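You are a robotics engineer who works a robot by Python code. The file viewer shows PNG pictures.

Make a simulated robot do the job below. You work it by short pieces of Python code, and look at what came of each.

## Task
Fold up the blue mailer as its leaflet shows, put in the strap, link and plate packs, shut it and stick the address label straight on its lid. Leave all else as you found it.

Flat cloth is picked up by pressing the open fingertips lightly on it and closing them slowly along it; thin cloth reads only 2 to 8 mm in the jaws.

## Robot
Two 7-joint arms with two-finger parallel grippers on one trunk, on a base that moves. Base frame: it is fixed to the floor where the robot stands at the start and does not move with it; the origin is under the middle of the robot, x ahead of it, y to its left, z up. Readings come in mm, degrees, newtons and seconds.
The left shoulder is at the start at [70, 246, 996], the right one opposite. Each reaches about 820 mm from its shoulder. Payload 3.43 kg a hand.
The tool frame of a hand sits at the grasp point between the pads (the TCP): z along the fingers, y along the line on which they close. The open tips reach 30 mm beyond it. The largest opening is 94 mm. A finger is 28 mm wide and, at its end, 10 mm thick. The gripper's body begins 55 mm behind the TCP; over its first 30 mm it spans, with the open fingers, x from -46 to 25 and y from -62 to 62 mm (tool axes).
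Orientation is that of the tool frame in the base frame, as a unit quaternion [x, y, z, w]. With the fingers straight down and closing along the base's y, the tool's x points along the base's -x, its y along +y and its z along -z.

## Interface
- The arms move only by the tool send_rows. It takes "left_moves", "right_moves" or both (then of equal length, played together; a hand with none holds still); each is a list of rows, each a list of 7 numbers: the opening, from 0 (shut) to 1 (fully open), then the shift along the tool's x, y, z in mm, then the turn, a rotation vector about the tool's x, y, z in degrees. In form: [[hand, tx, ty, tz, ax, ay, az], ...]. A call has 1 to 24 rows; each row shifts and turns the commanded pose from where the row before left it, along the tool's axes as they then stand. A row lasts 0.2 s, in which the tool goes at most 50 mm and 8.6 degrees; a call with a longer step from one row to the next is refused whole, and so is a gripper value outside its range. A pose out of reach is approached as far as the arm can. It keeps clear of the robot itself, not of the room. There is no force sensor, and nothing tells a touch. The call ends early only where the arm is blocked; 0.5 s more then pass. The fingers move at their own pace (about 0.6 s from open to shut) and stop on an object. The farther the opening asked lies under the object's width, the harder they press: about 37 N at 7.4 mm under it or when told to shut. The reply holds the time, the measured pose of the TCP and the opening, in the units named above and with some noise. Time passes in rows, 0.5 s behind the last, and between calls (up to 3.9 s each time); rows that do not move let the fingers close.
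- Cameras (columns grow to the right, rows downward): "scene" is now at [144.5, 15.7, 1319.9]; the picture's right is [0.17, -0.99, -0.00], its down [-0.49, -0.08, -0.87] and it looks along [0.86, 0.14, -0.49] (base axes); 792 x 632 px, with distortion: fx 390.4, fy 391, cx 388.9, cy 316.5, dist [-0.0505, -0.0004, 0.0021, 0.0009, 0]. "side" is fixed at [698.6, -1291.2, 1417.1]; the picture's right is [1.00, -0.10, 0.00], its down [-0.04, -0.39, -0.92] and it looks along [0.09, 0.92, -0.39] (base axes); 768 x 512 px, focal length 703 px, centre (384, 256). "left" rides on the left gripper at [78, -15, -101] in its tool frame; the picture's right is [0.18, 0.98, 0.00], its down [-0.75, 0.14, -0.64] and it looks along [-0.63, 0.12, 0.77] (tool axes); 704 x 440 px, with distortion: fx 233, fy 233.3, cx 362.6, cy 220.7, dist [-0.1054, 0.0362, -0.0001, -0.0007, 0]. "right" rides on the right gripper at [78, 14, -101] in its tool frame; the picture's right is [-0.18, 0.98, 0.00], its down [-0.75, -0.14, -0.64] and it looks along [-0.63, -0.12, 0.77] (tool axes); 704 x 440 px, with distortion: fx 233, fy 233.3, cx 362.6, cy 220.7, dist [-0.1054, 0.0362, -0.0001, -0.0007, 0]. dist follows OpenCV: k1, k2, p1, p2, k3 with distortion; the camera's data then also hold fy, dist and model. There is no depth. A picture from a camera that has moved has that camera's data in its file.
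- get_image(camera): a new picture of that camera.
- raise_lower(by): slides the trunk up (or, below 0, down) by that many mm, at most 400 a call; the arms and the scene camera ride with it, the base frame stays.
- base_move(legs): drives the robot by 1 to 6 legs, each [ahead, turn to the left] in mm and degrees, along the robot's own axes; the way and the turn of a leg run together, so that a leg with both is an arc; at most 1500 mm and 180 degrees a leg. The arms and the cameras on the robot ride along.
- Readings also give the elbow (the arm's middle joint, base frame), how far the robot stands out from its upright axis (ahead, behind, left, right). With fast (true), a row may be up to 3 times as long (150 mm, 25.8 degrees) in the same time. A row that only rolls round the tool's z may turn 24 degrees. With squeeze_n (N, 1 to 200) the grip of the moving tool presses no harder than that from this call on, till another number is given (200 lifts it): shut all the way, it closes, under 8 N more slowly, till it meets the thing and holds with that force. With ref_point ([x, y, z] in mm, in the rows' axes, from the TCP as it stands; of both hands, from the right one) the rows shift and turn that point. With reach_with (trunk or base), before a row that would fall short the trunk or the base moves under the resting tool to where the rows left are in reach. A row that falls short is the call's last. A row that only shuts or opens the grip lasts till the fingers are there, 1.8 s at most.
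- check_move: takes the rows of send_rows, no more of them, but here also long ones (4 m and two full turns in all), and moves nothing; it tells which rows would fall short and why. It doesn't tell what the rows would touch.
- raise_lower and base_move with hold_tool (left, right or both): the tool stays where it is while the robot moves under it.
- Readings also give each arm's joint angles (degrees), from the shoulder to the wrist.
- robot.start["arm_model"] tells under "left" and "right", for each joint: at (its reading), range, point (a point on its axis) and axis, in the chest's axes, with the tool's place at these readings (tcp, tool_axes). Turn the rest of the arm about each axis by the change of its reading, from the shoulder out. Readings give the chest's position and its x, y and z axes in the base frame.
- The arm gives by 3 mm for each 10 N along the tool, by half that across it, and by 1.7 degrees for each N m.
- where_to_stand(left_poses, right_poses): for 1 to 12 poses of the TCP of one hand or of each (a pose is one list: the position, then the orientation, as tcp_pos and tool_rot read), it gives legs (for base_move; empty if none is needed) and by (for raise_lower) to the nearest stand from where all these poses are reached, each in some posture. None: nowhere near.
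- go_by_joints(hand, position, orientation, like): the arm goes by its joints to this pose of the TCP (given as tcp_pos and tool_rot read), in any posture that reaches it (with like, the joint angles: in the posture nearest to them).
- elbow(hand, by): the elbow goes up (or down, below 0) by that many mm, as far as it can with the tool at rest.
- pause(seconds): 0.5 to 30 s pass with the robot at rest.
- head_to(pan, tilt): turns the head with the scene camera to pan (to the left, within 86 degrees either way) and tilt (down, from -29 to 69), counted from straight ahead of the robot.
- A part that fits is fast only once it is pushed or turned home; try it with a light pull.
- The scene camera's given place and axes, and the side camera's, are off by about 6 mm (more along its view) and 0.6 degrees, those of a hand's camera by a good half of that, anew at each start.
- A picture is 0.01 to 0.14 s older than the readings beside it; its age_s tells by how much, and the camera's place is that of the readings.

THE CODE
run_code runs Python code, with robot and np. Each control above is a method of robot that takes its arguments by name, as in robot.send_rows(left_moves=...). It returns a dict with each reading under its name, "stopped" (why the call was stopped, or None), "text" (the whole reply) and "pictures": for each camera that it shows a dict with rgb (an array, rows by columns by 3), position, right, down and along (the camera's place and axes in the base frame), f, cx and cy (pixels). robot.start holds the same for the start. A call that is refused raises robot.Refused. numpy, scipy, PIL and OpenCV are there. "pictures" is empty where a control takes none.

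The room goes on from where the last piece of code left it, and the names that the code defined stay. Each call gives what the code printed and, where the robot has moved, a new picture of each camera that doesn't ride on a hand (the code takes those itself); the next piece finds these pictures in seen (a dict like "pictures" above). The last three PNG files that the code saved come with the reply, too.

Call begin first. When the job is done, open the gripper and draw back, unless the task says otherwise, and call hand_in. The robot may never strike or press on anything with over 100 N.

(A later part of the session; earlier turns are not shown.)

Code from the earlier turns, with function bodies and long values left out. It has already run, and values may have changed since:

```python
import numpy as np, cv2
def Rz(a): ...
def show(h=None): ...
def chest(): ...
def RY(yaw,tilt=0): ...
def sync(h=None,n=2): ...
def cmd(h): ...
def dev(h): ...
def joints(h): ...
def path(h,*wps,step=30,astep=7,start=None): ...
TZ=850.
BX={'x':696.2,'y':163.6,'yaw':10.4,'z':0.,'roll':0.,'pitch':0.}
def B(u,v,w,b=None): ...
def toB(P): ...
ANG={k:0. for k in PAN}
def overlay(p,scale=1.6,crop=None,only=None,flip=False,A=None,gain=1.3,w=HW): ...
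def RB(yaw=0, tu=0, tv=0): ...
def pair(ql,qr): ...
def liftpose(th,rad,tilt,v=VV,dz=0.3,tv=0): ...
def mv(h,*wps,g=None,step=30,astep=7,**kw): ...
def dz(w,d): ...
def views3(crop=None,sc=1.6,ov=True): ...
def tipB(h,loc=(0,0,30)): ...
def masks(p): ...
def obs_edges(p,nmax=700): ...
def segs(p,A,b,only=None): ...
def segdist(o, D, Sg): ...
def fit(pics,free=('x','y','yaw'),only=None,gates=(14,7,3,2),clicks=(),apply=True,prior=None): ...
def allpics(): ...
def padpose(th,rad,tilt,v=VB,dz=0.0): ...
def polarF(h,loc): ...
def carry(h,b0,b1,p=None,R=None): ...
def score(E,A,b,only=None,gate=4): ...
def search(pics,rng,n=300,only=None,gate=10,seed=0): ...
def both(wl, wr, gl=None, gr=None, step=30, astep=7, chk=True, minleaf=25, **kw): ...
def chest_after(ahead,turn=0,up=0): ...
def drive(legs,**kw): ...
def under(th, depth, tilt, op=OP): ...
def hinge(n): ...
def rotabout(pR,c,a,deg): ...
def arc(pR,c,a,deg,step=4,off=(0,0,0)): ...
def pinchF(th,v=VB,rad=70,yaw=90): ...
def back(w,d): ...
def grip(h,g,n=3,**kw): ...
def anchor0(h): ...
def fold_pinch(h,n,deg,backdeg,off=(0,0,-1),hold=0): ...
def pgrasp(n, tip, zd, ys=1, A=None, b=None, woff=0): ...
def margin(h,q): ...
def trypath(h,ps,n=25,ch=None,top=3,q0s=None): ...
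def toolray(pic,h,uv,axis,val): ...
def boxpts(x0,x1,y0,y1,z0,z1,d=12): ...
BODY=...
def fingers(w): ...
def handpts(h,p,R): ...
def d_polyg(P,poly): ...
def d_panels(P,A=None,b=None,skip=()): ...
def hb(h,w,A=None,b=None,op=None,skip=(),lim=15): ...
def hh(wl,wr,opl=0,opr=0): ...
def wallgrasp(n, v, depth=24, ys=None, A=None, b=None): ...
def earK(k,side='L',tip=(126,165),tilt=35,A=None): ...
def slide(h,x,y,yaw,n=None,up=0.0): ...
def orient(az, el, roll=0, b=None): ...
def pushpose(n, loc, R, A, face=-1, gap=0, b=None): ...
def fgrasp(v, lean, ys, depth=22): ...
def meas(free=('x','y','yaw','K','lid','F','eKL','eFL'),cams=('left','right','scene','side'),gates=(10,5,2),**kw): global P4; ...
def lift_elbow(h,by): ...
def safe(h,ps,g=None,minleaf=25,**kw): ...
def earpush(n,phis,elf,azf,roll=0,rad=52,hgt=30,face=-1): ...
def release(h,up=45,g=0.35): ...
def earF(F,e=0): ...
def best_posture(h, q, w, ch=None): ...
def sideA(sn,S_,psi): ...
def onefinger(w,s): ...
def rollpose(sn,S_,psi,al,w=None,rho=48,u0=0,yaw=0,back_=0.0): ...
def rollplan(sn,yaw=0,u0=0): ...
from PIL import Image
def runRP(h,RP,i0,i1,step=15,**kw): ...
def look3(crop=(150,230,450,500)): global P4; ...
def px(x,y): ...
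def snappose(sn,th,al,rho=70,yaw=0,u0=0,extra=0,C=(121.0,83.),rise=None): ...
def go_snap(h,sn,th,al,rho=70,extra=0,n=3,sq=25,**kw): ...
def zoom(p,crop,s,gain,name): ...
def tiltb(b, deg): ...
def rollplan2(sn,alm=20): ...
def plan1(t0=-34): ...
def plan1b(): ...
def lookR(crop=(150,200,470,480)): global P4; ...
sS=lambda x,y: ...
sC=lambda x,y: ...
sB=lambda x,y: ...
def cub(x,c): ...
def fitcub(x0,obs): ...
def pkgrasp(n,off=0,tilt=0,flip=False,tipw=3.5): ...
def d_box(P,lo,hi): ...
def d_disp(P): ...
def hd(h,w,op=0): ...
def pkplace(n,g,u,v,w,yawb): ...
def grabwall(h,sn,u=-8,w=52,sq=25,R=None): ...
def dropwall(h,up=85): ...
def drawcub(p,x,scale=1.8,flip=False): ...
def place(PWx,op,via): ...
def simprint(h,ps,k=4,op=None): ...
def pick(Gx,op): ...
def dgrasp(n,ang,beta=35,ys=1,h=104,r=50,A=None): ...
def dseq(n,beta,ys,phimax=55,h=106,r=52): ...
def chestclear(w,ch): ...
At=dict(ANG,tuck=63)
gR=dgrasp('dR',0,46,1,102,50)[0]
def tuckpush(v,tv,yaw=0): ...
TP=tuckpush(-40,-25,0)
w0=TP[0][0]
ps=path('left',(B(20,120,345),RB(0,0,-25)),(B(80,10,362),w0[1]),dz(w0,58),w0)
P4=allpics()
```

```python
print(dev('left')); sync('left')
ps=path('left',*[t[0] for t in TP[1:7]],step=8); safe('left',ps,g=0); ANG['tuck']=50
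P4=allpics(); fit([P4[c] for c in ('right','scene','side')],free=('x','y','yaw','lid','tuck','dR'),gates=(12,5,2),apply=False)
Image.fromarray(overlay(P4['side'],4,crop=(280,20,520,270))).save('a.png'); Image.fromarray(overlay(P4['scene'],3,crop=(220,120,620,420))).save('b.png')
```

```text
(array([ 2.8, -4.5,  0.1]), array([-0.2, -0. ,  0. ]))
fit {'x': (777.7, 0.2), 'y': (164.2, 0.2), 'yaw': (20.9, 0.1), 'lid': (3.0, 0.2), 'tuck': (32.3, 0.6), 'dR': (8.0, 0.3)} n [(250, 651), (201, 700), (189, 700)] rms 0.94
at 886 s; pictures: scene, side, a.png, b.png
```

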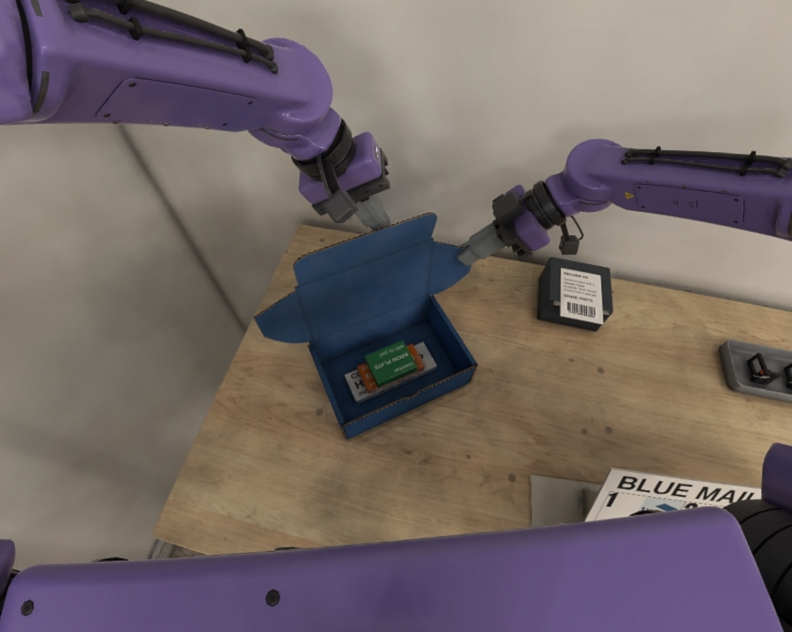

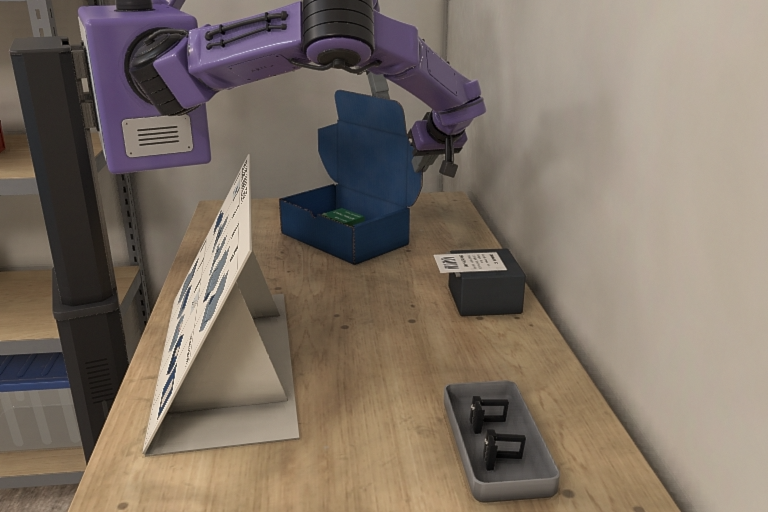

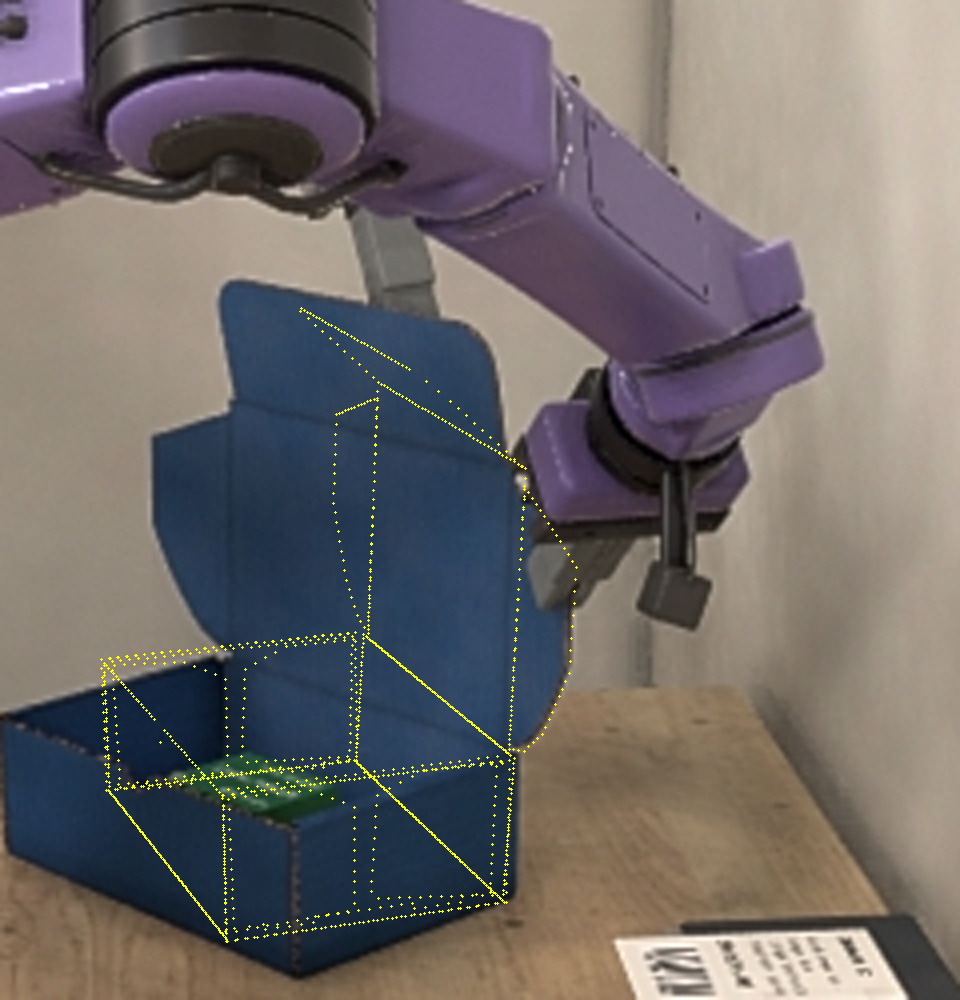

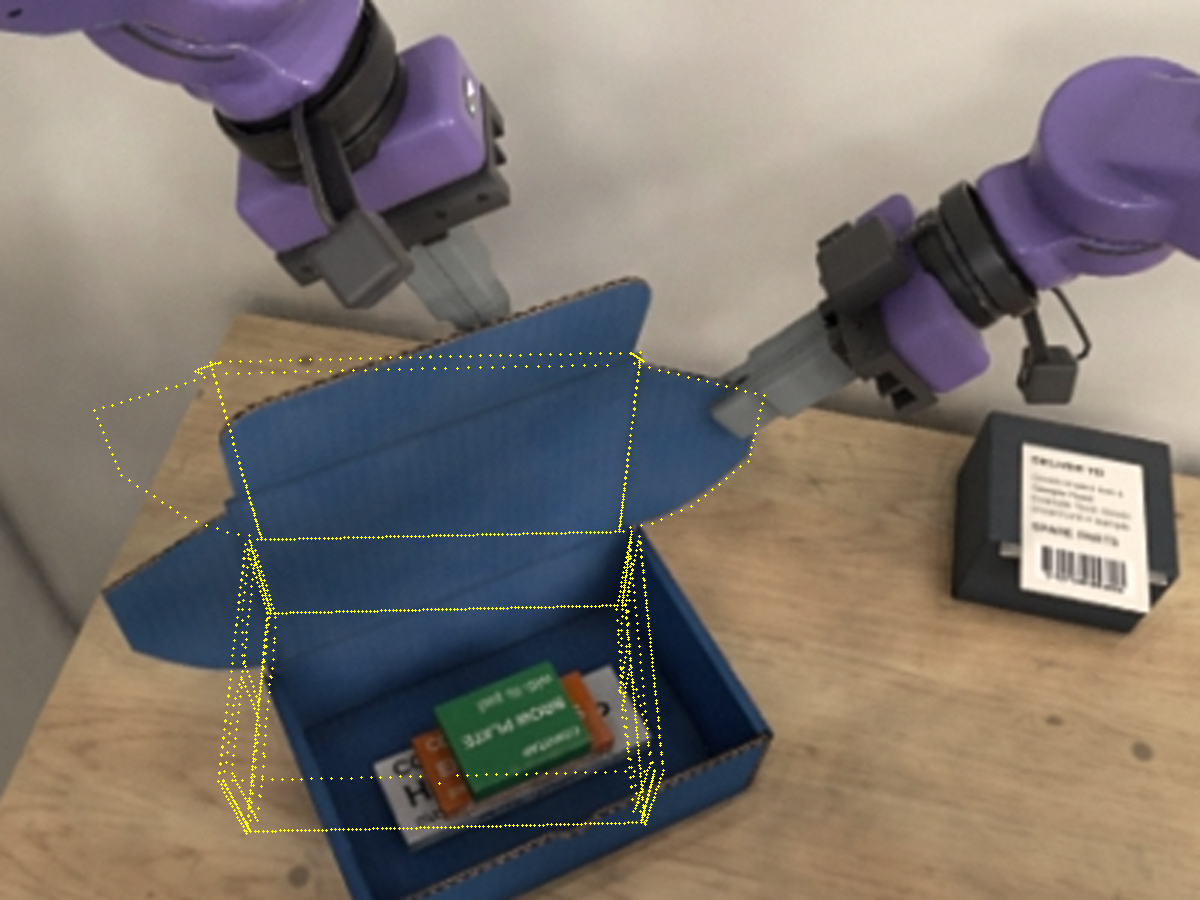

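```python
p,R=cmd('left'); mv('left',(p+[25,15,5],R),(p+[25,30,75],R),([720,400,1180],RB(0,0,-20)),g=0,step=25)
release('right',55,g=0.35)
c=B(84,-110.3,0); 
P4=allpics(); ANG.update(tuck=2,dR=-5,lid=2)
best=None
b0=dict(BX)
for dy in (18,21,24,27):
    d=Rz(dy)@(B(0,0,0,b0)-c)+c; BX.update(x=d[0],y=d[1],yaw=b0['yaw']+dy)
    fit([P4[c_] for c_ in ('left','right','scene','side')],free=('x','y','yaw','lid','tuck','dR'),gates=(12,5,2),apply=(dy==27) and False)
BX.update(b0)
```

```text
fit {'x': (767.1, 0.1), 'y': (149.8, 0.1), 'yaw': (27.4, 0.0), 'lid': (2.8, 0.1), 'tuck': (2.2, 0.2), 'dR': (5.9, 0.1)} n [(611, 700), (635, 700), (576, 700), (563, 700)] rms 0.69
fit {'x': (762.4, 0.1), 'y': (145.1, 0.1), 'yaw': (31.1, 0.1), 'lid': (3.0, 0.1), 'tuck': (-1.5, 0.3), 'dR': (9.1, 0.1)} n [(400, 700), (556, 700), (308, 700), (449, 700)] rms 0.82
fit {'x': (758.6, 0.1), 'y': (140.3, 0.1), 'yaw': (34.3, 0.1), 'lid': (2.8, 0.1), 'tuck': (-0.5, 0.3), 'dR': (11.8, 0.1)} n [(352, 700), (500, 700), (246, 700), (420, 700)] rms 0.82
fit {'x': (756.6, 0.1), 'y': (130.9, 0.2), 'yaw': (38.4, 0.1), 'lid': (2.3, 0.1), 'tuck': (6.5, 0.3), 'dR': (17.4, 0.2)} n [(288, 700), (447, 700), (205, 700), (368, 700)] rms 0.9
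at 892 s; pictures: scene, side
```

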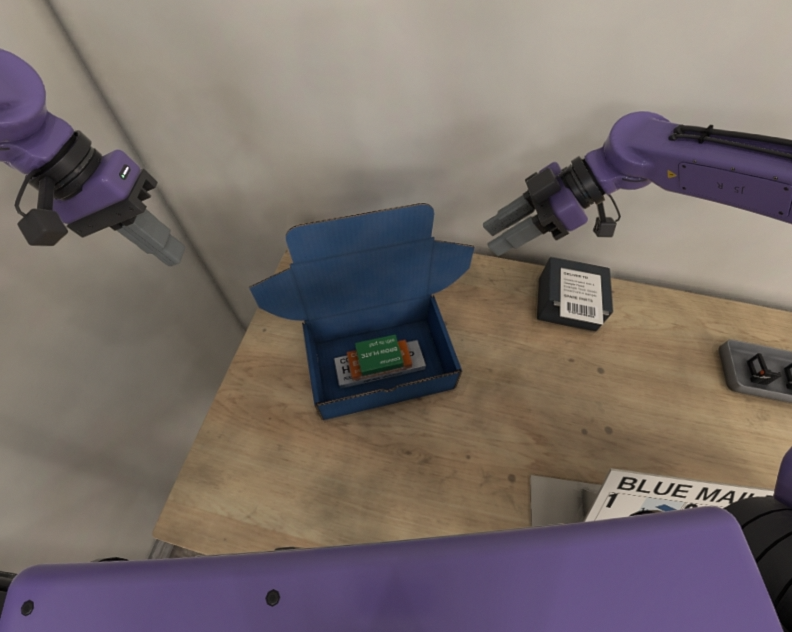

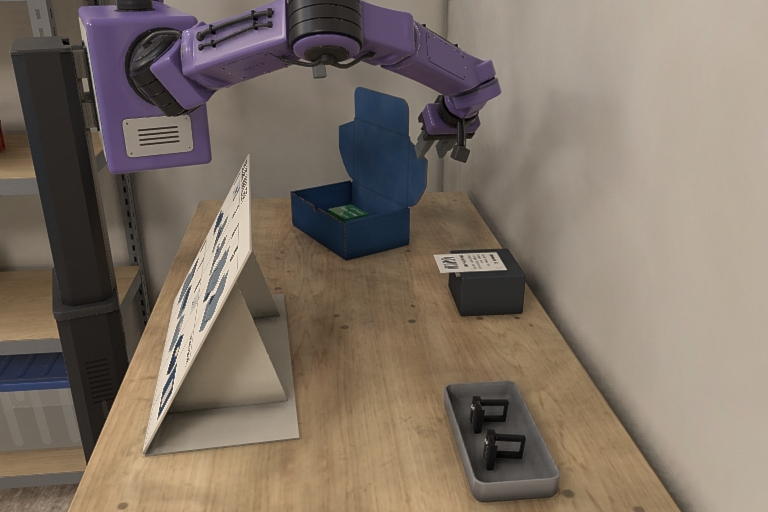

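```python
BX.update(x=767.1,y=149.8,yaw=27.4); ANG.update(lid=2.8,tuck=2.2,dR=5.9)
fit([P4[c_] for c_ in ('left','right','scene','side')],free=('x','y','yaw','K','lid','tuck','dR','dL'),gates=(6,3,2))
def tgrasp(t,beta=50,ys=1,A=None,r=51,v=84):
    A=dict(ANG if A is None else A,tuck=t); b=np.radians(beta)
    return pgrasp('tuck',(307+r,v),(-np.cos(b),-np.sin(b)),ys,A),A
b0=dict(BX)
for (x,y,yaw) in [(790,160,18),(800,140,10),(770,150,27)]:
  BX.update(x=x,y=y,yaw=yaw); gw=(B(-50,-116.3,55),RB(0,14,0)); print((x,y,yaw),hb('right',gw),[(round(s),np.round(q1).astype(int).tolist(),W) for s,q0,q1,W in trypath('right',[gw],n=6,top=1)])
  for beta in (45,60):
    for ys in (1,-1):
        L=[tgrasp(t,beta,ys) for t in np.linspace(0,98,12)]; hbm={}
        for w,A in L:
            for k,v in hb('left',w,A,op=24,skip=('tuck',),lim=30).items(): hbm[k]=min(hbm.get(k,99),v)
        ps=[back(L[0][0],40)]+[l[0] for l in L]+[back(L[-1][0],40)]
        print('  ',beta,ys,hbm,chestclear(ps[-1],chest()),hb('right',gw,L[-1][1],lim=40),[(round(s),np.round(q0).astype(int).tolist(),np.round(q1).astype(int).tolist(),W) for s,q0,q1,W in trypath('left',ps,n=8,top=2)])
BX.update(b0); print(joints('left'))
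```

```text
fit {'x': (767.2, 0.1), 'y': (149.7, 0.1), 'yaw': (27.3, 0.0), 'K': (85.6, 0.2), 'lid': (3.7, 0.2), 'tuck': (2.1, 0.2), 'dR': (6.1, 0.1), 'dL': (0.3, 0.4)} n [(610, 700), (636, 700), (599, 700), (552, 700)] rms 0.69
(790, 160, 18) {} [(22, [105, 32, 45, 122, -100, -62, 115], {})]
   45 1 {} 144 {'F': 24, 'eFR': 26, 'SR': 23, 'spR': 23, 'IR': 24} [(1, [143, -19, -20, 91, 103, -101, 86], [123, 16, 2, 131, 159, -111, -72], {}), (1, [125, 45, 53, 91, -4, -68, 129], [120, 42, 12, 131, -94, 84, 37], {})]
   45 -1 {} 144 {'F': 24, 'eFR': 26, 'SR': 23, 'spR': 23, 'IR': 24} [(2, [121, 47, 59, 91, -9, -70, -48], [121, 37, 10, 131, -94, 88, -143], {}), (1, [126, 44, 52, 91, 140, 68, 91], [120, 39, 11, 131, 136, -86, 87], {})]
   60 1 {} 219 {'F': 24, 'eFR': 26, 'SR': 23, 'spR': 23, 'IR': 24} [(9, [135, 36, 26, 92, 38, -66, 93], [30, 75, 119, 122, 38, -28, -60], {}), (1, [117, 52, 55, 92, 6, -65, 114], [6, 67, 146, 122, 9, -25, -37], {})]
   60 -1 {} 219 {'F': 24, 'eFR': 26, 'SR': 23, 'spR': 23, 'IR': 24} []
(800, 140, 10) {} [(19, [127, 0, 21, 125, 61, 27, -56], {})]
   45 1 {} 183 {'F': 24, 'eFR': 26, 'SR': 23, 'spR': 23, 'IR': 24} [(1, [66, 28, 139, 79, 59, 117, -91], [32, 69, 114, 124, 68, -22, -96], {}), (1, [137, -20, -19, 79, 104, -106, 91], [123, 5, 0, 124, 160, -114, -60], {})]
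   45 -1 {} 183 {'F': 24, 'eFR': 26, 'SR': 23, 'spR': 23, 'IR': 24} [(1, [109, 39, 72, 79, -9, -80, -47], [7, 60, 142, 124, -163, 13, -69], {}), (1, [69, 31, 134, 79, -40, -113, -16], [33, 69, 114, 124, -122, 23, -107], {})]
   60 1 {} 257 {'F': 24, 'eFR': 26, 'SR': 23, 'spR': 23, 'IR': 24} [(21, [127, 27, 30, 79, 44, -77, 95], [66, 68, 84, 113, 41, -37, -53], {}), (19, [112, 40, 58, 79, 14, -75, 112], [29, 64, 126, 113, 7, -33, -28], {})]
   60 -1 {} 257 {'F': 24, 'eFR': 26, 'SR': 23, 'spR': 23, 'IR': 24} [(1, [115, 39, 54, 79, 156, 75, 67], [24, 62, 132, 113, 163, 33, -39], {})]
(770, 150, 27) {} [(20, [127, 2, 20, 124, 57, 22, -69], {})]
   45 1 {} 72 {'F': 24, 'eFR': 26, 'SR': 23, 'spR': 23, 'IR': 24} []
   45 -1 {} 72 {'F': 24, 'eFR': 26, 'SR': 23, 'spR': 23, 'IR': 24} []
   60 1 {} 147 {'F': 24, 'eFR': 26, 'SR': 23, 'spR': 23, 'IR': 24} [(1, [146, -17, -21, 110, 119, -105, 75], [125, 9, -4, 135, 159, -120, -65], {}), (1, [124, 64, 52, 110, -8, -50, 121], [113, 70, 22, 135, -106, 52, 48], {})]
   60 -1 {} 147 {'F': 24, 'eFR': 26, 'SR': 23, 'spR': 23, 'IR': 24} [(1, [120, 65, 57, 110, -11, -51, -56], [117, 66, 18, 135, -105, 56, -133], {}), (1, [127, 63, 48, 110, 149, 50, 93], [113, 70, 23, 135, 101, -51, 75], {})]
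[165.1  20.4   1.7 107.7  18.9 -69.9  13. ]
at 892 s; pictures: none, as the robot has not moved
```

```python
gw=(B(-48,-116.3,55),RB(0,12,0))
ps=path('right',([850,-120,1100],RY(80)),(B(-60,-170,190),RB(0,12,0)),dz(gw,80),gw)
simprint('right',ps,k=4,op=36)
safe('right',ps,g=36/94); print(grip('right',0.0,n=4,squeeze_n=35),np.round(dev('right')[0],1))
slide('right',800,140,10,up=0.3); show()
meas(free=('x','y','yaw','K','lid','tuck','dR','dL'))
```

```text
0 [ 913.  -29. 1093.] 0.0 [132  54  33  98  -7 -62 -60] {} {}
4 [ 877.  -81. 1097.] 0.0 [154  45  14 113 -23 -60 -35] {} {}
8 [ 843. -109. 1092.] 0.0 [162  30   6 122 -27 -55 -14] {} {}
12 [ 814.  -63. 1062.] 0.0 [161  16   8 130 -25 -33   9] {} {}
16 [ 787.  -11. 1022.] 0.0 [155  -2  13 133 -19 -13  28] {} {}
20 [778.  24. 932.] 0.0 [138 -16  14 125 -19   1  30] {} {'f:F': 13, 'f:eFR': 14, 'f:SR': 11, 'f:spR': 12}
21 [778.  24. 905.] 0.0 [133 -19  12 122 -19   5  30] {} {'F': 25, 'SR': 23, 'spR': 23, 'IR': 24, 'f:F': 8, 'f:eFR': 14, 'f:SR': 11, 'f:spR': 12, 'f:IR': 15}
13.0 [ 0.9 -1.4 -1.5]
left [ 717.2  402.8 1181. ] z [0.08, -0.33, -0.94] y [-0.24, 0.91, -0.34] w 0.0 J [165, 20, 2, 108, 19, -70, 13] elb [404.2, 408.2, 1505.4]
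right [775.4  16.9 903.6] z [0.2, 0.04, -0.98] y [-0.18, 0.98, 0.0] w 13.0 J [123, 11, 26, 123, -97, -35, 125] elb [749.6, -147.2, 1387.4]
t 900.7 chest [351.5, 25.7, 1252.7] base [351.7, 25.8, 17.9]
fit {'x': (798.1, 0.1), 'y': (140.9, 0.1), 'yaw': (11.1, 0.0), 'K': (83.5, 0.2), 'lid': (5.9, 0.4), 'tuck': (1.6, 0.3), 'dR': (10.2, 0.4), 'dL': (0.8, 0.4)} n [(603, 700), (318, 450), (591, 700), (491, 700)] rms 0.83
at 901 s; pictures: scene, side
```

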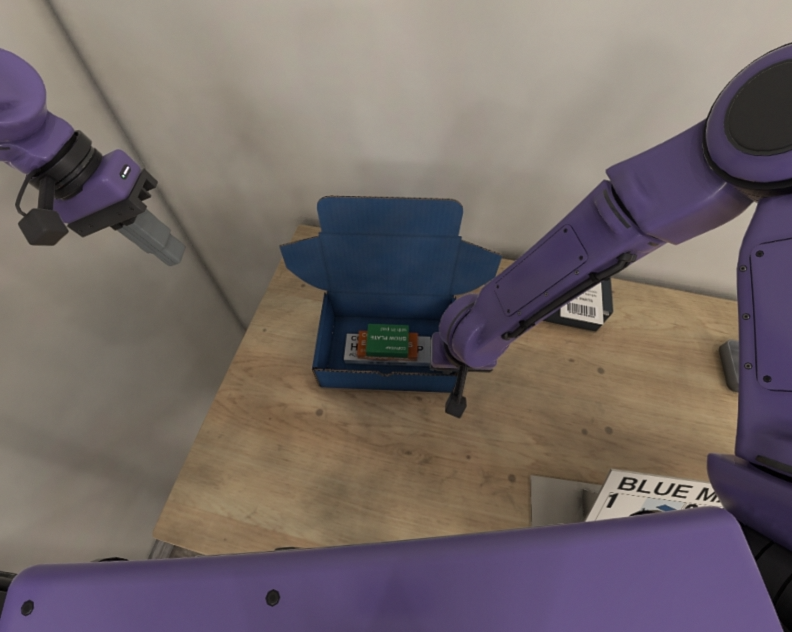

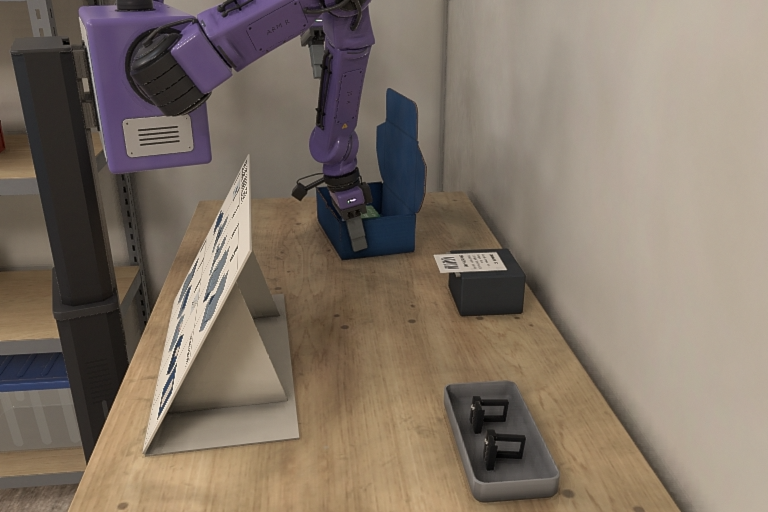

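```python
ANG.update(K=85.5,lid=3.7,dR=8)
TG=[tgrasp(t,62,1) for t in np.linspace(2,98,17)]
g0=TG[0][0]
ps=path('left',(back(g0,120)[0],None),back(g0,100),back(g0,40),g0)
simprint('left',ps+[t[0] for t in TG[1:]],k=3)
safe('left',ps[:-1],g=30/94)
P4=allpics(); fit([P4[c] for c in ('left','scene','side')],free=('x','y','yaw','K','lid','tuck'),gates=(8,4,2),apply=False)
Image.fromarray(overlay(P4['left'],1.8)).save('a.png')
```

```text
0 [ 743.  394. 1185.] 0.0 [161  19   5 103  21 -71  15] {} {}
3 [ 814.  375. 1198.] 0.0 [150  13  11  86  25 -77  21] {} {}
6 [ 838.  367. 1202.] 0.0 [143  12  13  76  34 -87  35] {} {}
9 [ 839.  363. 1200.] 0.0 [138  14  13  71  43 -95  52] {} {}
12 [ 839.  359. 1198.] 0.0 [135  16  13  70  52 -98  67] {} {}
15 [ 840.  356. 1196.] 0.0 [134  19  13  73  58 -96  80] {} {}
18 [ 841.  352. 1194.] 0.0 [135  22  12  79  64 -90  89] {} {}
21 [ 852.  300. 1165.] 0.0 [133  18  14  83  66 -82  83] {} {}
24 [ 852.  264. 1146.] 0.0 [134  16  16  89  67 -72  70] {} {}
27 [ 833.  260. 1140.] 0.0 [138  22  16 101  69 -58  41] {} {}
30 [ 816.  257. 1129.] 0.0 [137  31  19 110  73 -47   8] {} {}
33 [ 804.  255. 1113.] 0.0 [130  41  24 115  79 -41 -25] {} {}
36 [ 797.  253. 1094.] 0.0 [119  47  30 116  85 -45 -53] {} {}
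39 [ 797.  253. 1073.] 0.0 [108  48  35 111  87 -55 -72] {} {}
fit {'x': (799.9, 0.1), 'y': (142.8, 0.1), 'yaw': (9.8, 0.0), 'K': (85.4, 0.2), 'lid': (3.8, 0.4), 'tuck': (0.7, 0.4)} n [(297, 371), (575, 700), (510, 700)] rms 0.71
at 906 s; pictures: scene, side, a.png
```

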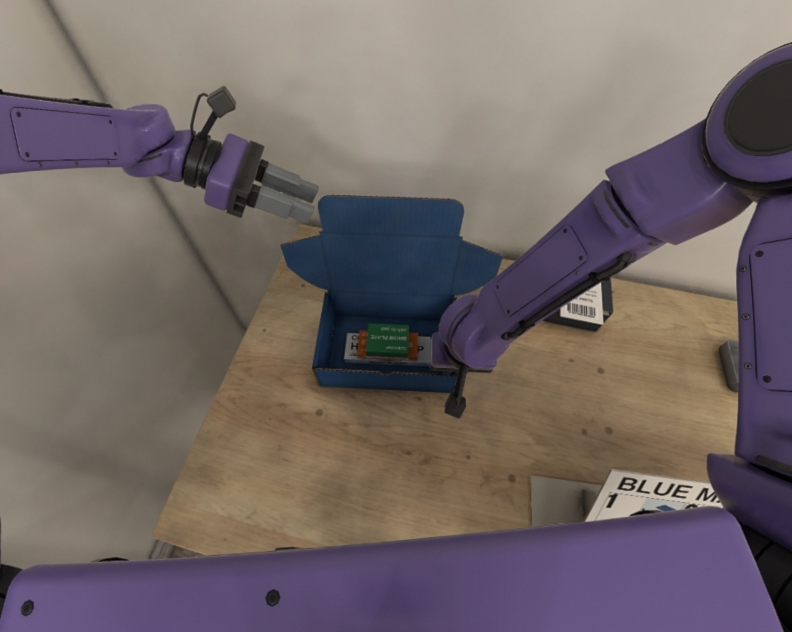

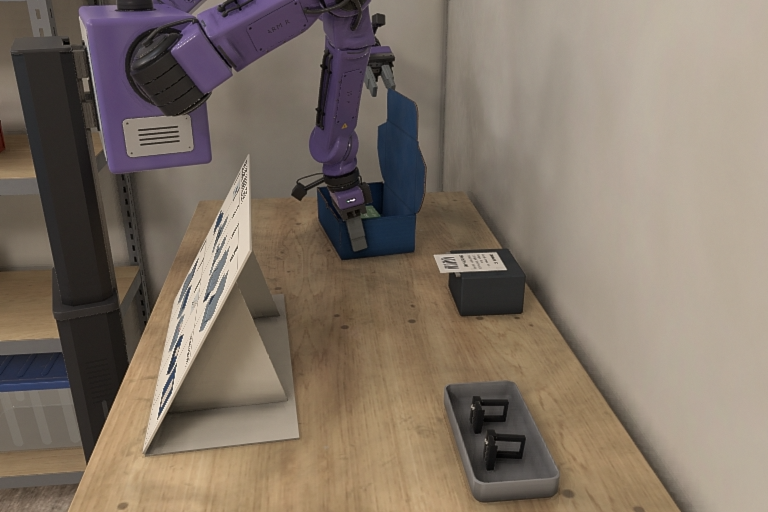

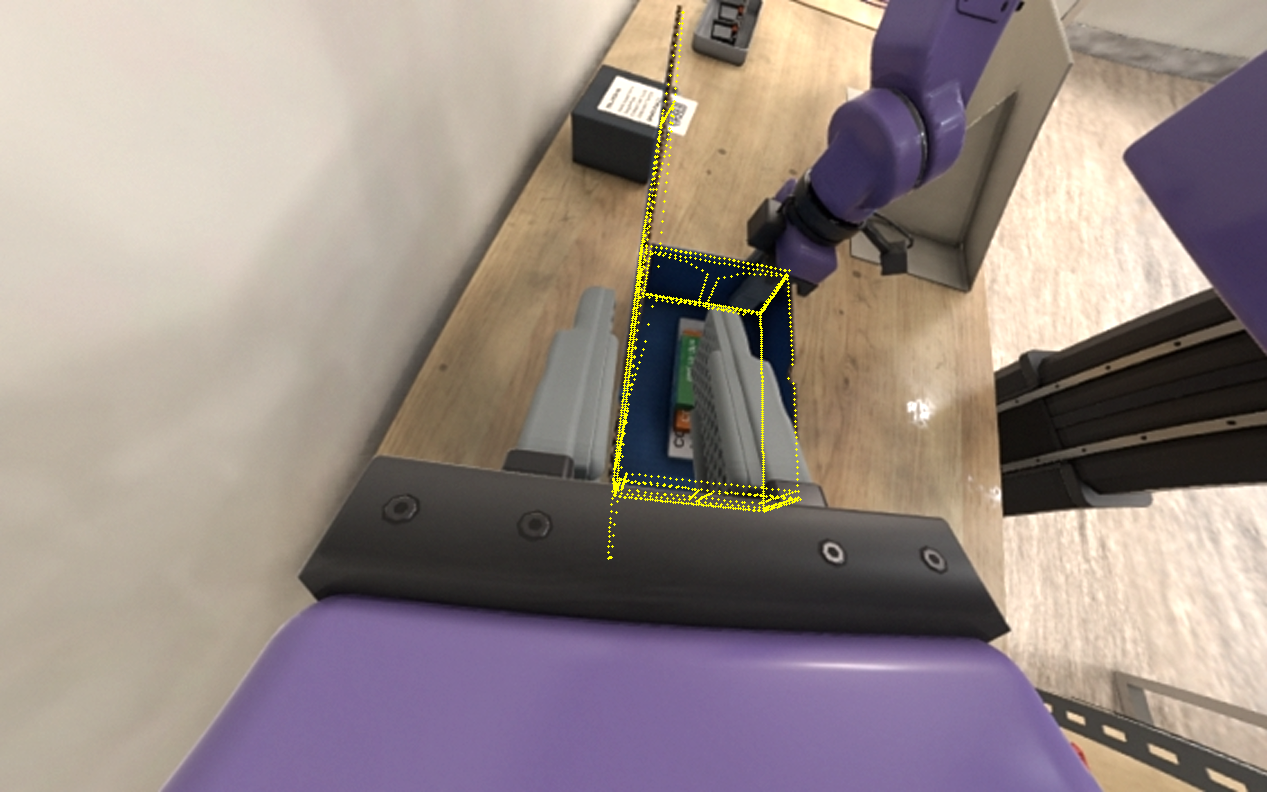

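```python
BX.update(x=799,y=141.8,yaw=10.4); print(dev('left')); sync('left',n=3)
TG=[tgrasp(t,62,1) for t in np.linspace(1,97,17)]; g0=TG[0][0]
mv('left',g0,g=30/94,step=12); print(grip('left',0.0,n=4,squeeze_n=40),np.round(dev('left')[0],1))
safe('left',path('left',*[t[0] for t in TG[1:9]],step=8,astep=4)); ANG['tuck']=49; print(dev('left'),dev('right'))
P4=allpics(); fit([P4[c] for c in ('left','scene','side')],free=('x','y','yaw','K','lid','tuck'),gates=(8,4,2),apply=False)
Image.fromarray(overlay(P4['left'],1.8)).save('a.png'); Image.fromarray(overlay(P4['side'],4,crop=(280,20,520,270))).save('b.png')
```

```text
(array([-3.7,  4.2, -0.2]), array([ 0.1,  0.2, -0.1]))
1.7 [-0.1 -0.8  0.2]
(array([ 0.2,  0.3, -0.9]), array([ 0. ,  0.2, -0.1])) (array([ 0.4, -0.7, -0.1]), array([-0. ,  0.1, -0.1]))
fit {'x': (800.7, 0.1), 'y': (142.1, 0.1), 'yaw': (10.1, 0.0), 'K': (82.3, 0.2), 'lid': (9.4, 0.3), 'tuck': (47.2, 0.2)} n [(507, 700), (483, 616), (471, 651)] rms 0.72
at 913 s; pictures: scene, side, a.png, b.png
```

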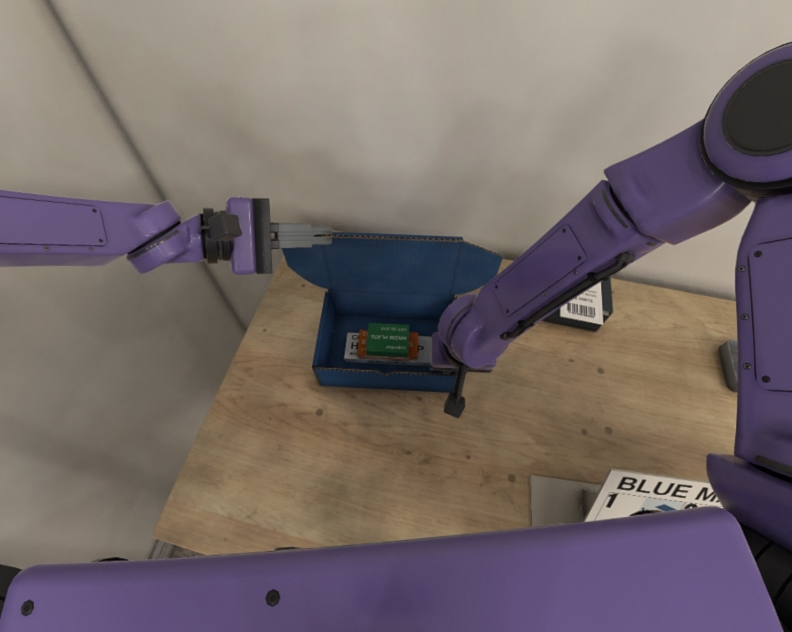

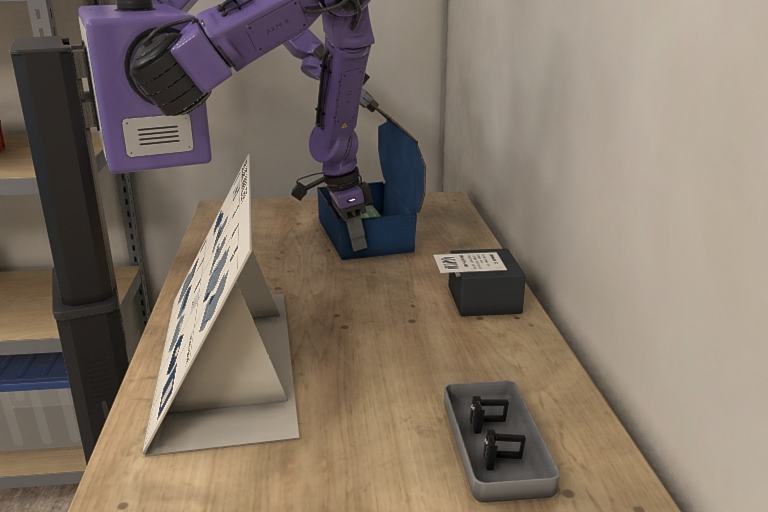

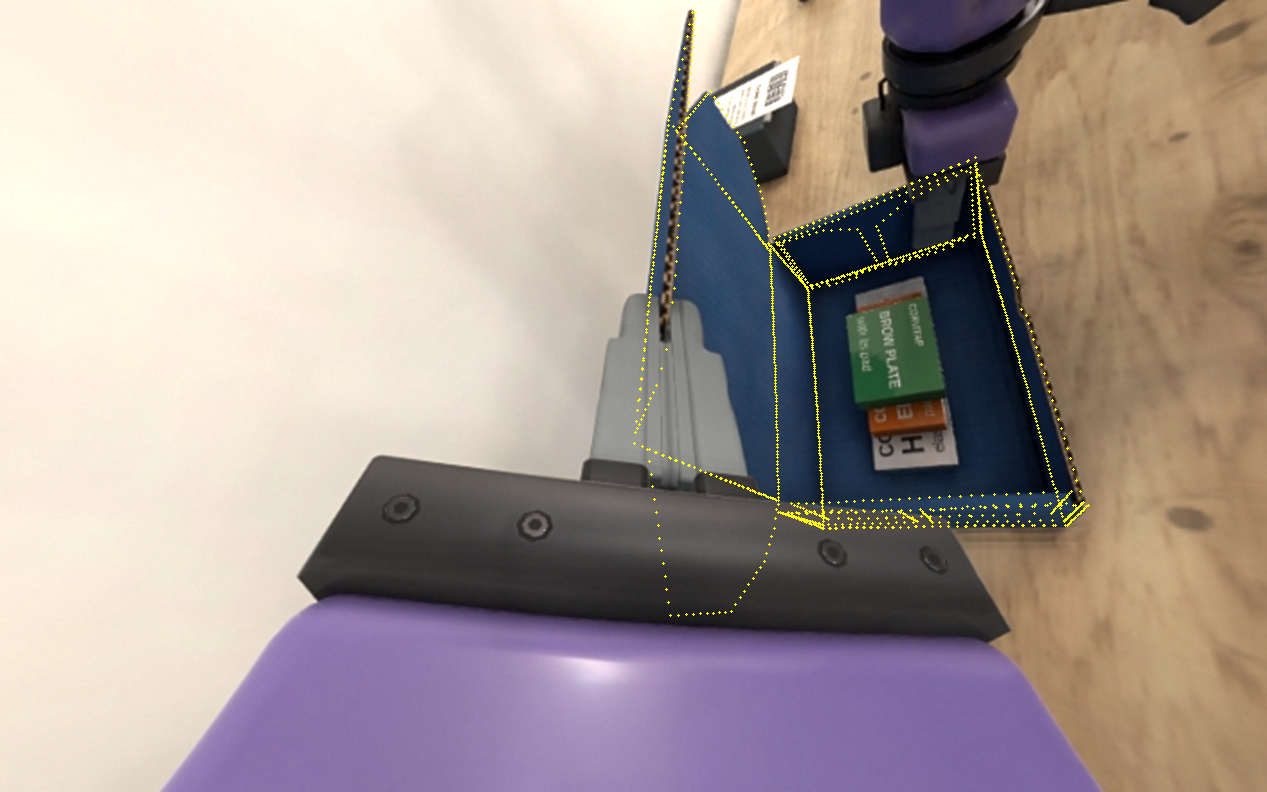

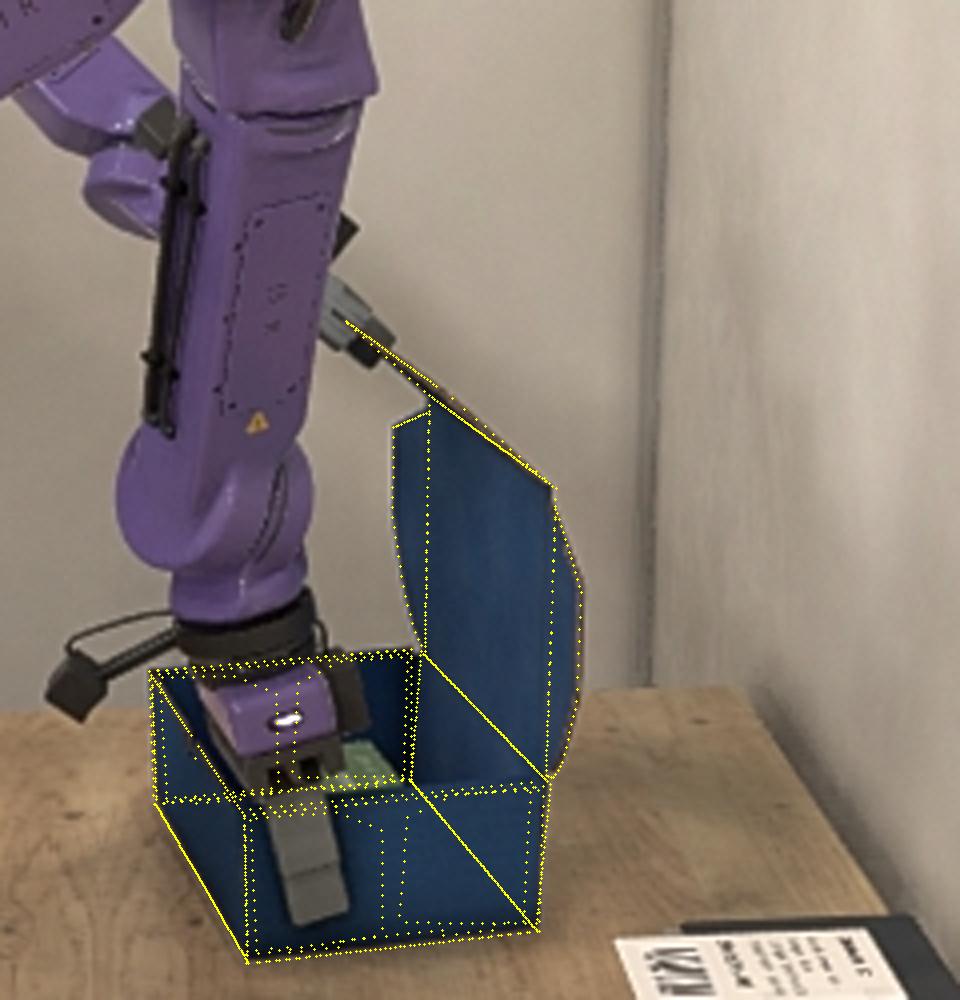

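```python
safe('left',path('left',*[t[0] for t in TG[9:]],step=8,astep=4)); ANG['tuck']=95; print(dev('left'),dev('right'))
P4=allpics(); fit([P4[c] for c in ('left','scene','side')],free=('x','y','yaw','K','lid','tuck'),gates=(8,4,2),apply=False)
Image.fromarray(overlay(P4['side'],4,crop=(280,20,520,270))).save('b.png')
safe('left',path('left',*[t[0] for t in TG[15:10:-1]],step=8,astep=4))
release('left',60,g=0.4); ANG['tuck']=62
meas(free=('x','y','yaw','K','lid','tuck','dR','dL'),gates=(12,5,2)); show()
Image.fromarray(overlay(P4['left'],1.8)).save('a.png')
```

```text
(array([ 2.1, -0.2, -0.5]), array([-0.2,  0.4, -0.4])) (array([ 1.5,  0.5, -1.6]), array([-0. ,  0. , -0.1]))
fit {'x': (802.7, 0.1), 'y': (142.8, 0.1), 'yaw': (9.7, 0.0), 'K': (85.6, 0.2), 'lid': (3.5, 0.3), 'tuck': (96.6, 0.2)} n [(493, 700), (557, 700), (517, 700)] rms 0.71
fit {'x': (800.2, 0.1), 'y': (140.4, 0.1), 'yaw': (10.0, 0.0), 'K': (83.4, 0.2), 'lid': (5.3, 0.3), 'tuck': (62.6, 0.2), 'dR': (4.5, 0.4), 'dL': (0.2, 0.3)} n [(587, 700), (527, 614), (607, 700), (375, 621)] rms 0.81
left [ 770.   304.2 1118.7] z [0.58, -0.79, -0.19] y [-0.4, -0.07, -0.92] w 37.8 J [138, 49, 14, 118, 70, -48, -24] elb [419.5, 531.9, 1379.5]
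right [774.   17.5 903.6] z [0.2, 0.04, -0.98] y [-0.17, 0.99, 0.0] w 13.0 J [123, 11, 26, 123, -97, -35, 125] elb [747.7, -150.7, 1386.7]
t 922.1 chest [350.6, 26.0, 1252.8] base [351.7, 25.8, 17.9]
at 922 s; pictures: scene, side, b.png, a.png
```

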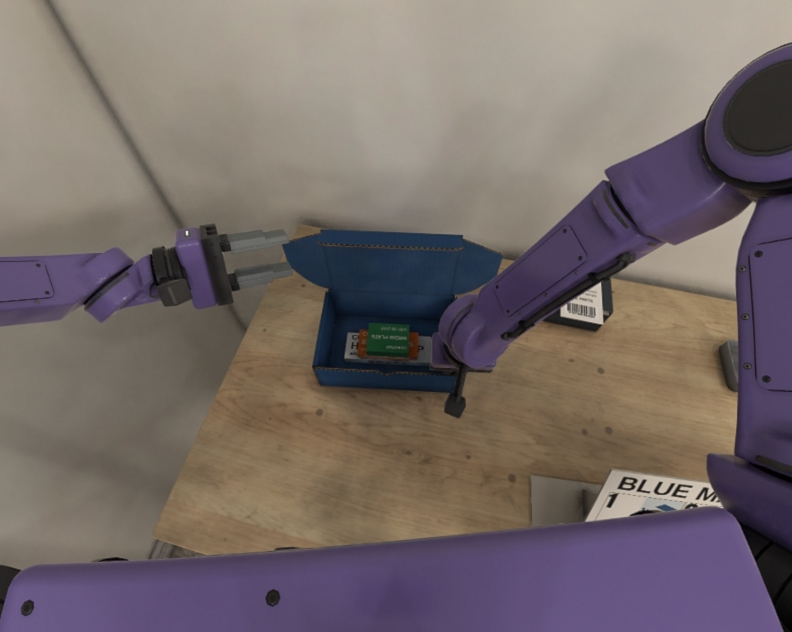

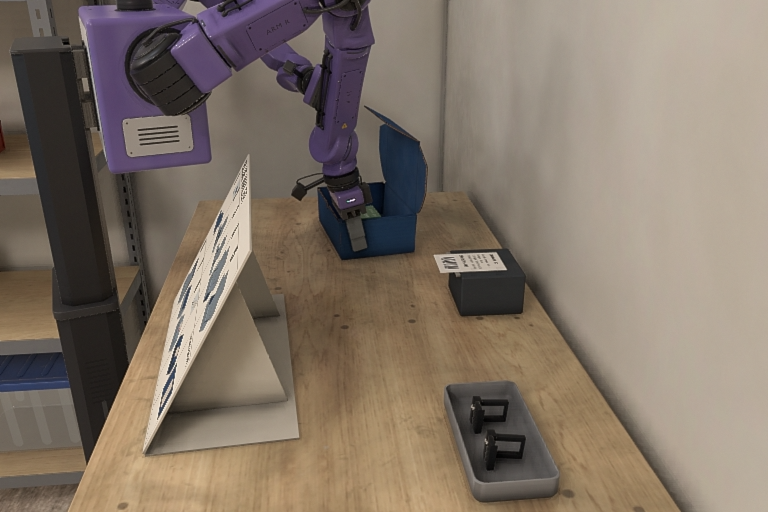

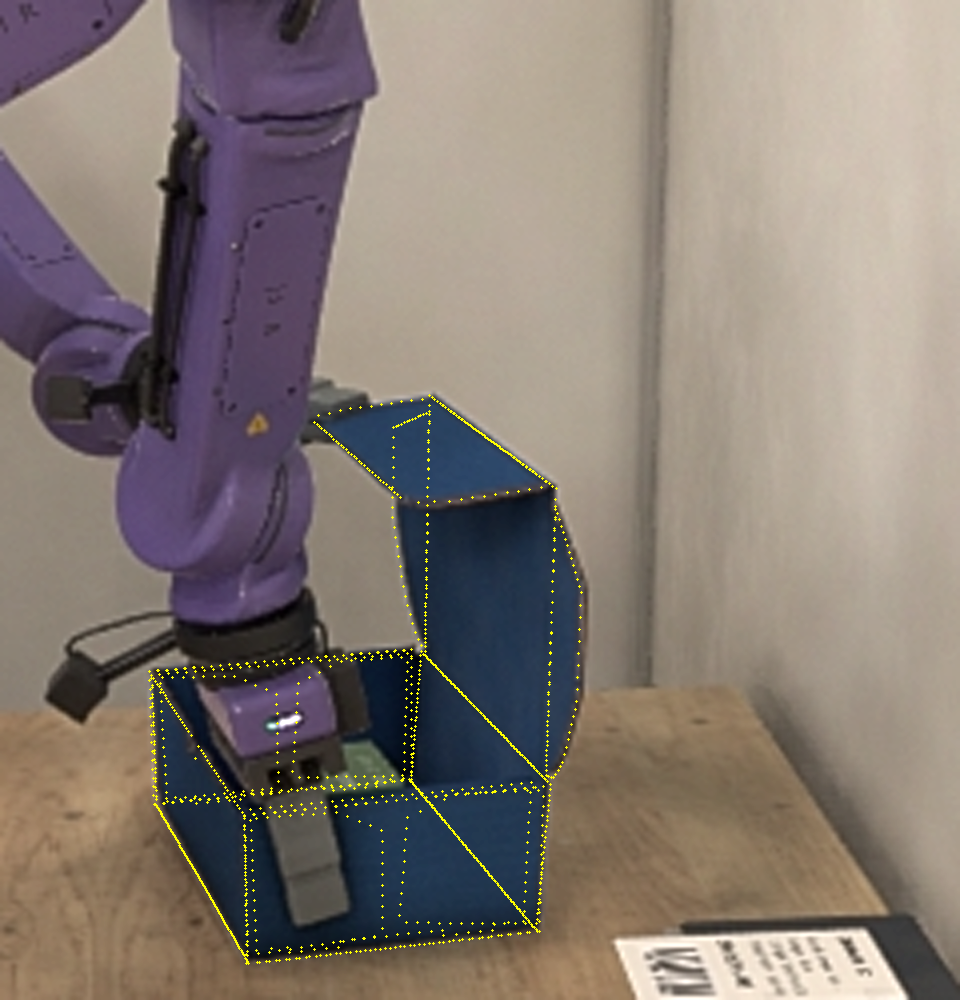

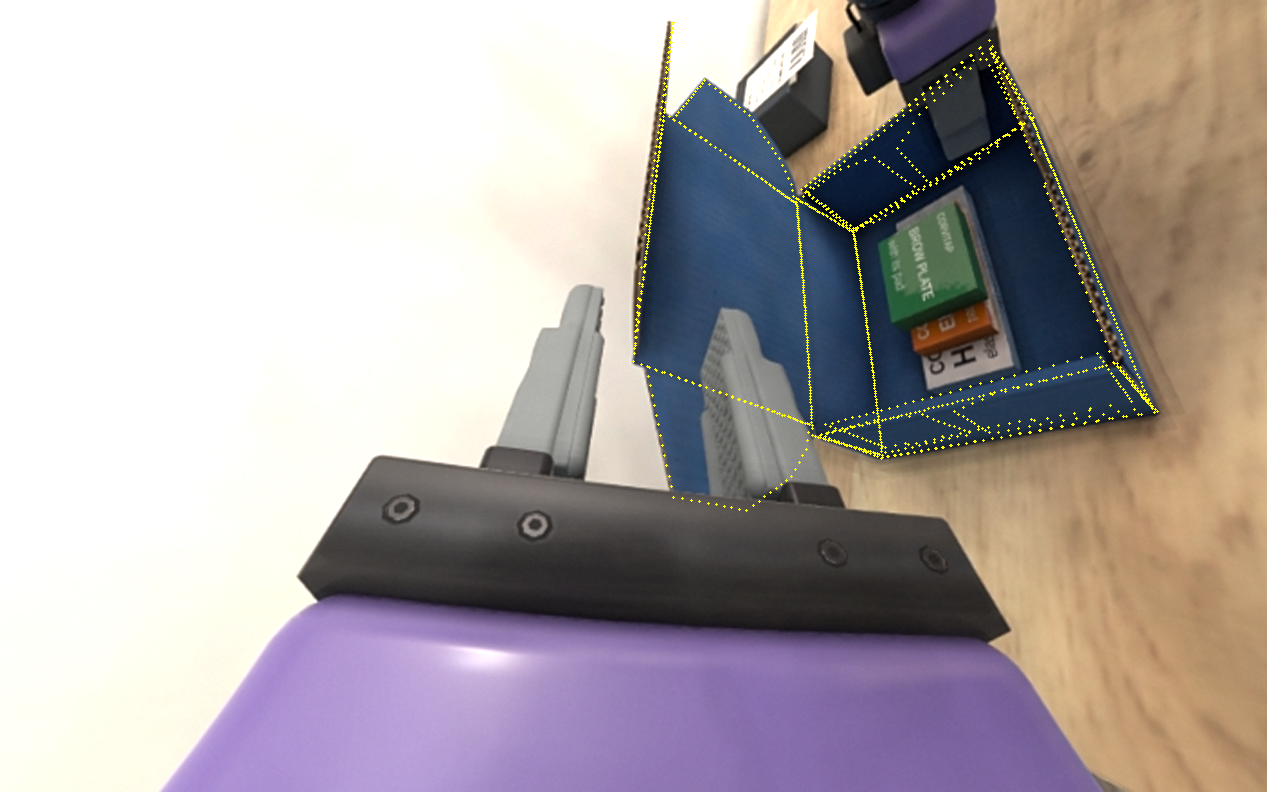

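```python
b0=dict(BX); A0=dict(ANG); print(BX,ANG)
ANG.update(K=85,lid=4,tuck=62.6,dL=0,dR=5)
def dseq2(n,beta,ys,phimax=36,h=100,r=52):
    L=[dgrasp(n,a,beta,ys,h,r) for a in np.linspace(0,96,9)]
    L+=[dgrasp(n,96,beta,ys,h,r,A=dict(ANG,lid=l)) for l in np.linspace(10,phimax+5,6)]
    return L
for beta in (32,38,44):
    L=dseq2('dL',beta,-1); hbm={}
    for w,A in L:
        for k,v in hb('left',w,A,op=24,skip=('dL',),lim=25).items(): hbm[k]=min(hbm.get(k,99),v)
    print(beta,hbm,round((BODY['left']@L[-1][0][1].T+L[-1][0][0])[:,2].min()-TZ))
import time; t0=time.time()
for (x,y,yaw) in [(800,140,10),(840,140,10),(820,100,-10),(800,180,-15),(830,160,-5),(820,80,10)]:
    BX.update(x=x,y=y,yaw=yaw); L=dseq2('dL',38,-1); ps=[back(L[0][0],40)]+[l[0] for l in L]+[back(L[-1][0],35)]
    print((x,y,yaw),chestclear(ps[-1],chest()),[(round(s),np.round(q0).astype(int).tolist(),np.round(q1).astype(int).tolist(),W) for s,q0,q1,W in trypath('left',ps,n=14,top=2)])
BX.update(b0); print(time.time()-t0)
```

```text
{'x': 800.2446002331681, 'y': 140.44911113351884, 'yaw': 9.989651274392994, 'z': 0, 'roll': 0, 'pitch': 0} {'base': 0.0, 'F': 90, 'K': 83.37528758188182, 'lid': 5.287905513535839, 'tuck': 62.587070442821776, 'eFL': 90, 'eKL': 90, 'dL': 0.209773531699531, 'SL': 90.41725314331332, 'spL': 90, 'IL': 90, 'eFR': 95.3446055600843, 'eKR': 96.03225514887619, 'dR': 4.46552246593288, 'SR': 88.47617815146933, 'spR': 90, 'IR': 90}
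32 {'tuck': 7} 75
38 {'tuck': 16} 60
44 {'tuck': 23} 45
(800, 140, 10) 2 [(1, [60, 36, 135, 77, -47, -115, -26], [69, 38, 62, 136, -162, -122, 153], {'table': 59}), (1, [101, 43, 70, 77, -18, -81, -54], [84, 29, 49, 136, -146, -129, 171], {'table': 59})]
(840, 140, 10) 40 [(1, [65, 28, 134, 63, -49, -117, -30], [69, 37, 66, 130, -162, -114, 147], {'table': 59})]
(820, 100, -10) 68 []
(800, 180, -15) 109 []
(830, 160, -5) 78 []
(820, 80, 10) 3 [(1, [122, 21, 32, 77, 18, -67, -76], [120, -22, 37, 128, -2, 115, -48], {'table': 59}), (1, [61, 29, 133, 77, -52, -111, -23], [56, 28, 74, 128, -162, -125, 145], {'table': 59})]
6.15250039100647
at 922 s; pictures: none, as the robot has not moved
```

```python
BX.update(x=800,y=141,yaw=10.0); ANG.update(K=84.5,lid=4.3)
DL=[dgrasp('dL',a,42,-1,101,51) for a in np.linspace(0,98,15)]; g0=DL[0][0]
ps=path('left',back(cmd('left'),40),(B(40,250,300),RB(0,0,-45)),back(g0,70),g0)
simprint('left',ps+[d[0] for d in DL[1:]],k=3,op=30); print(min(hh(d[0],cmd('right')) for d in DL))
```

```text
0 [ 757.  318. 1123.] 0.0 [142  51  10 119  68 -49 -21] {} {}
3 [ 758.  349. 1133.] 0.0 [146  44   5 111  59 -60 -10] {} {}
6 [ 777.  372. 1141.] 0.0 [144  34   7  99  50 -71  -4] {} {}
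9 [ 796.  394. 1150.] 0.0 [141  25   8  86  43 -82  -1] {} {}
12 [ 808.  391. 1140.] 0.2 [137  27  12  83  39 -81 -19] {} {}
15 [ 819.  388. 1130.] 0.2 [133  28  17  80  35 -80 -37] {} {}
18 [ 831.  385. 1119.] 0.2 [129  29  22  77  30 -79 -55] {} {}
21 [ 843.  382. 1109.] 0.2 [125  29  26  74  26 -79 -73] {} {}
24 [ 852.  350. 1071.] 0.0 [121  27  29  76  23 -71 -83] {} {'f:dL': 14}
27 [ 837.  330. 1054.] 0.0 [127  29  25  91  20 -49 -83] {} {'f:dL': 0}
30 [ 816.  315. 1055.] 0.0 [137  30  20 109  20 -21 -80] {} {'f:dL': 1}
33 [ 801.  294. 1055.] 0.0 [142  25  21 122  24   6 -76] {} {}
36 [ 795.  268. 1055.] 0.0 [143  15  27 127  33  29 -69] {} {}
39 [ 799.  243. 1055.] 0.0 [143   2  34 123  53  44 -64] {} {'tuck': 18}
125
at 922 s; pictures: none, as the robot has not moved
```

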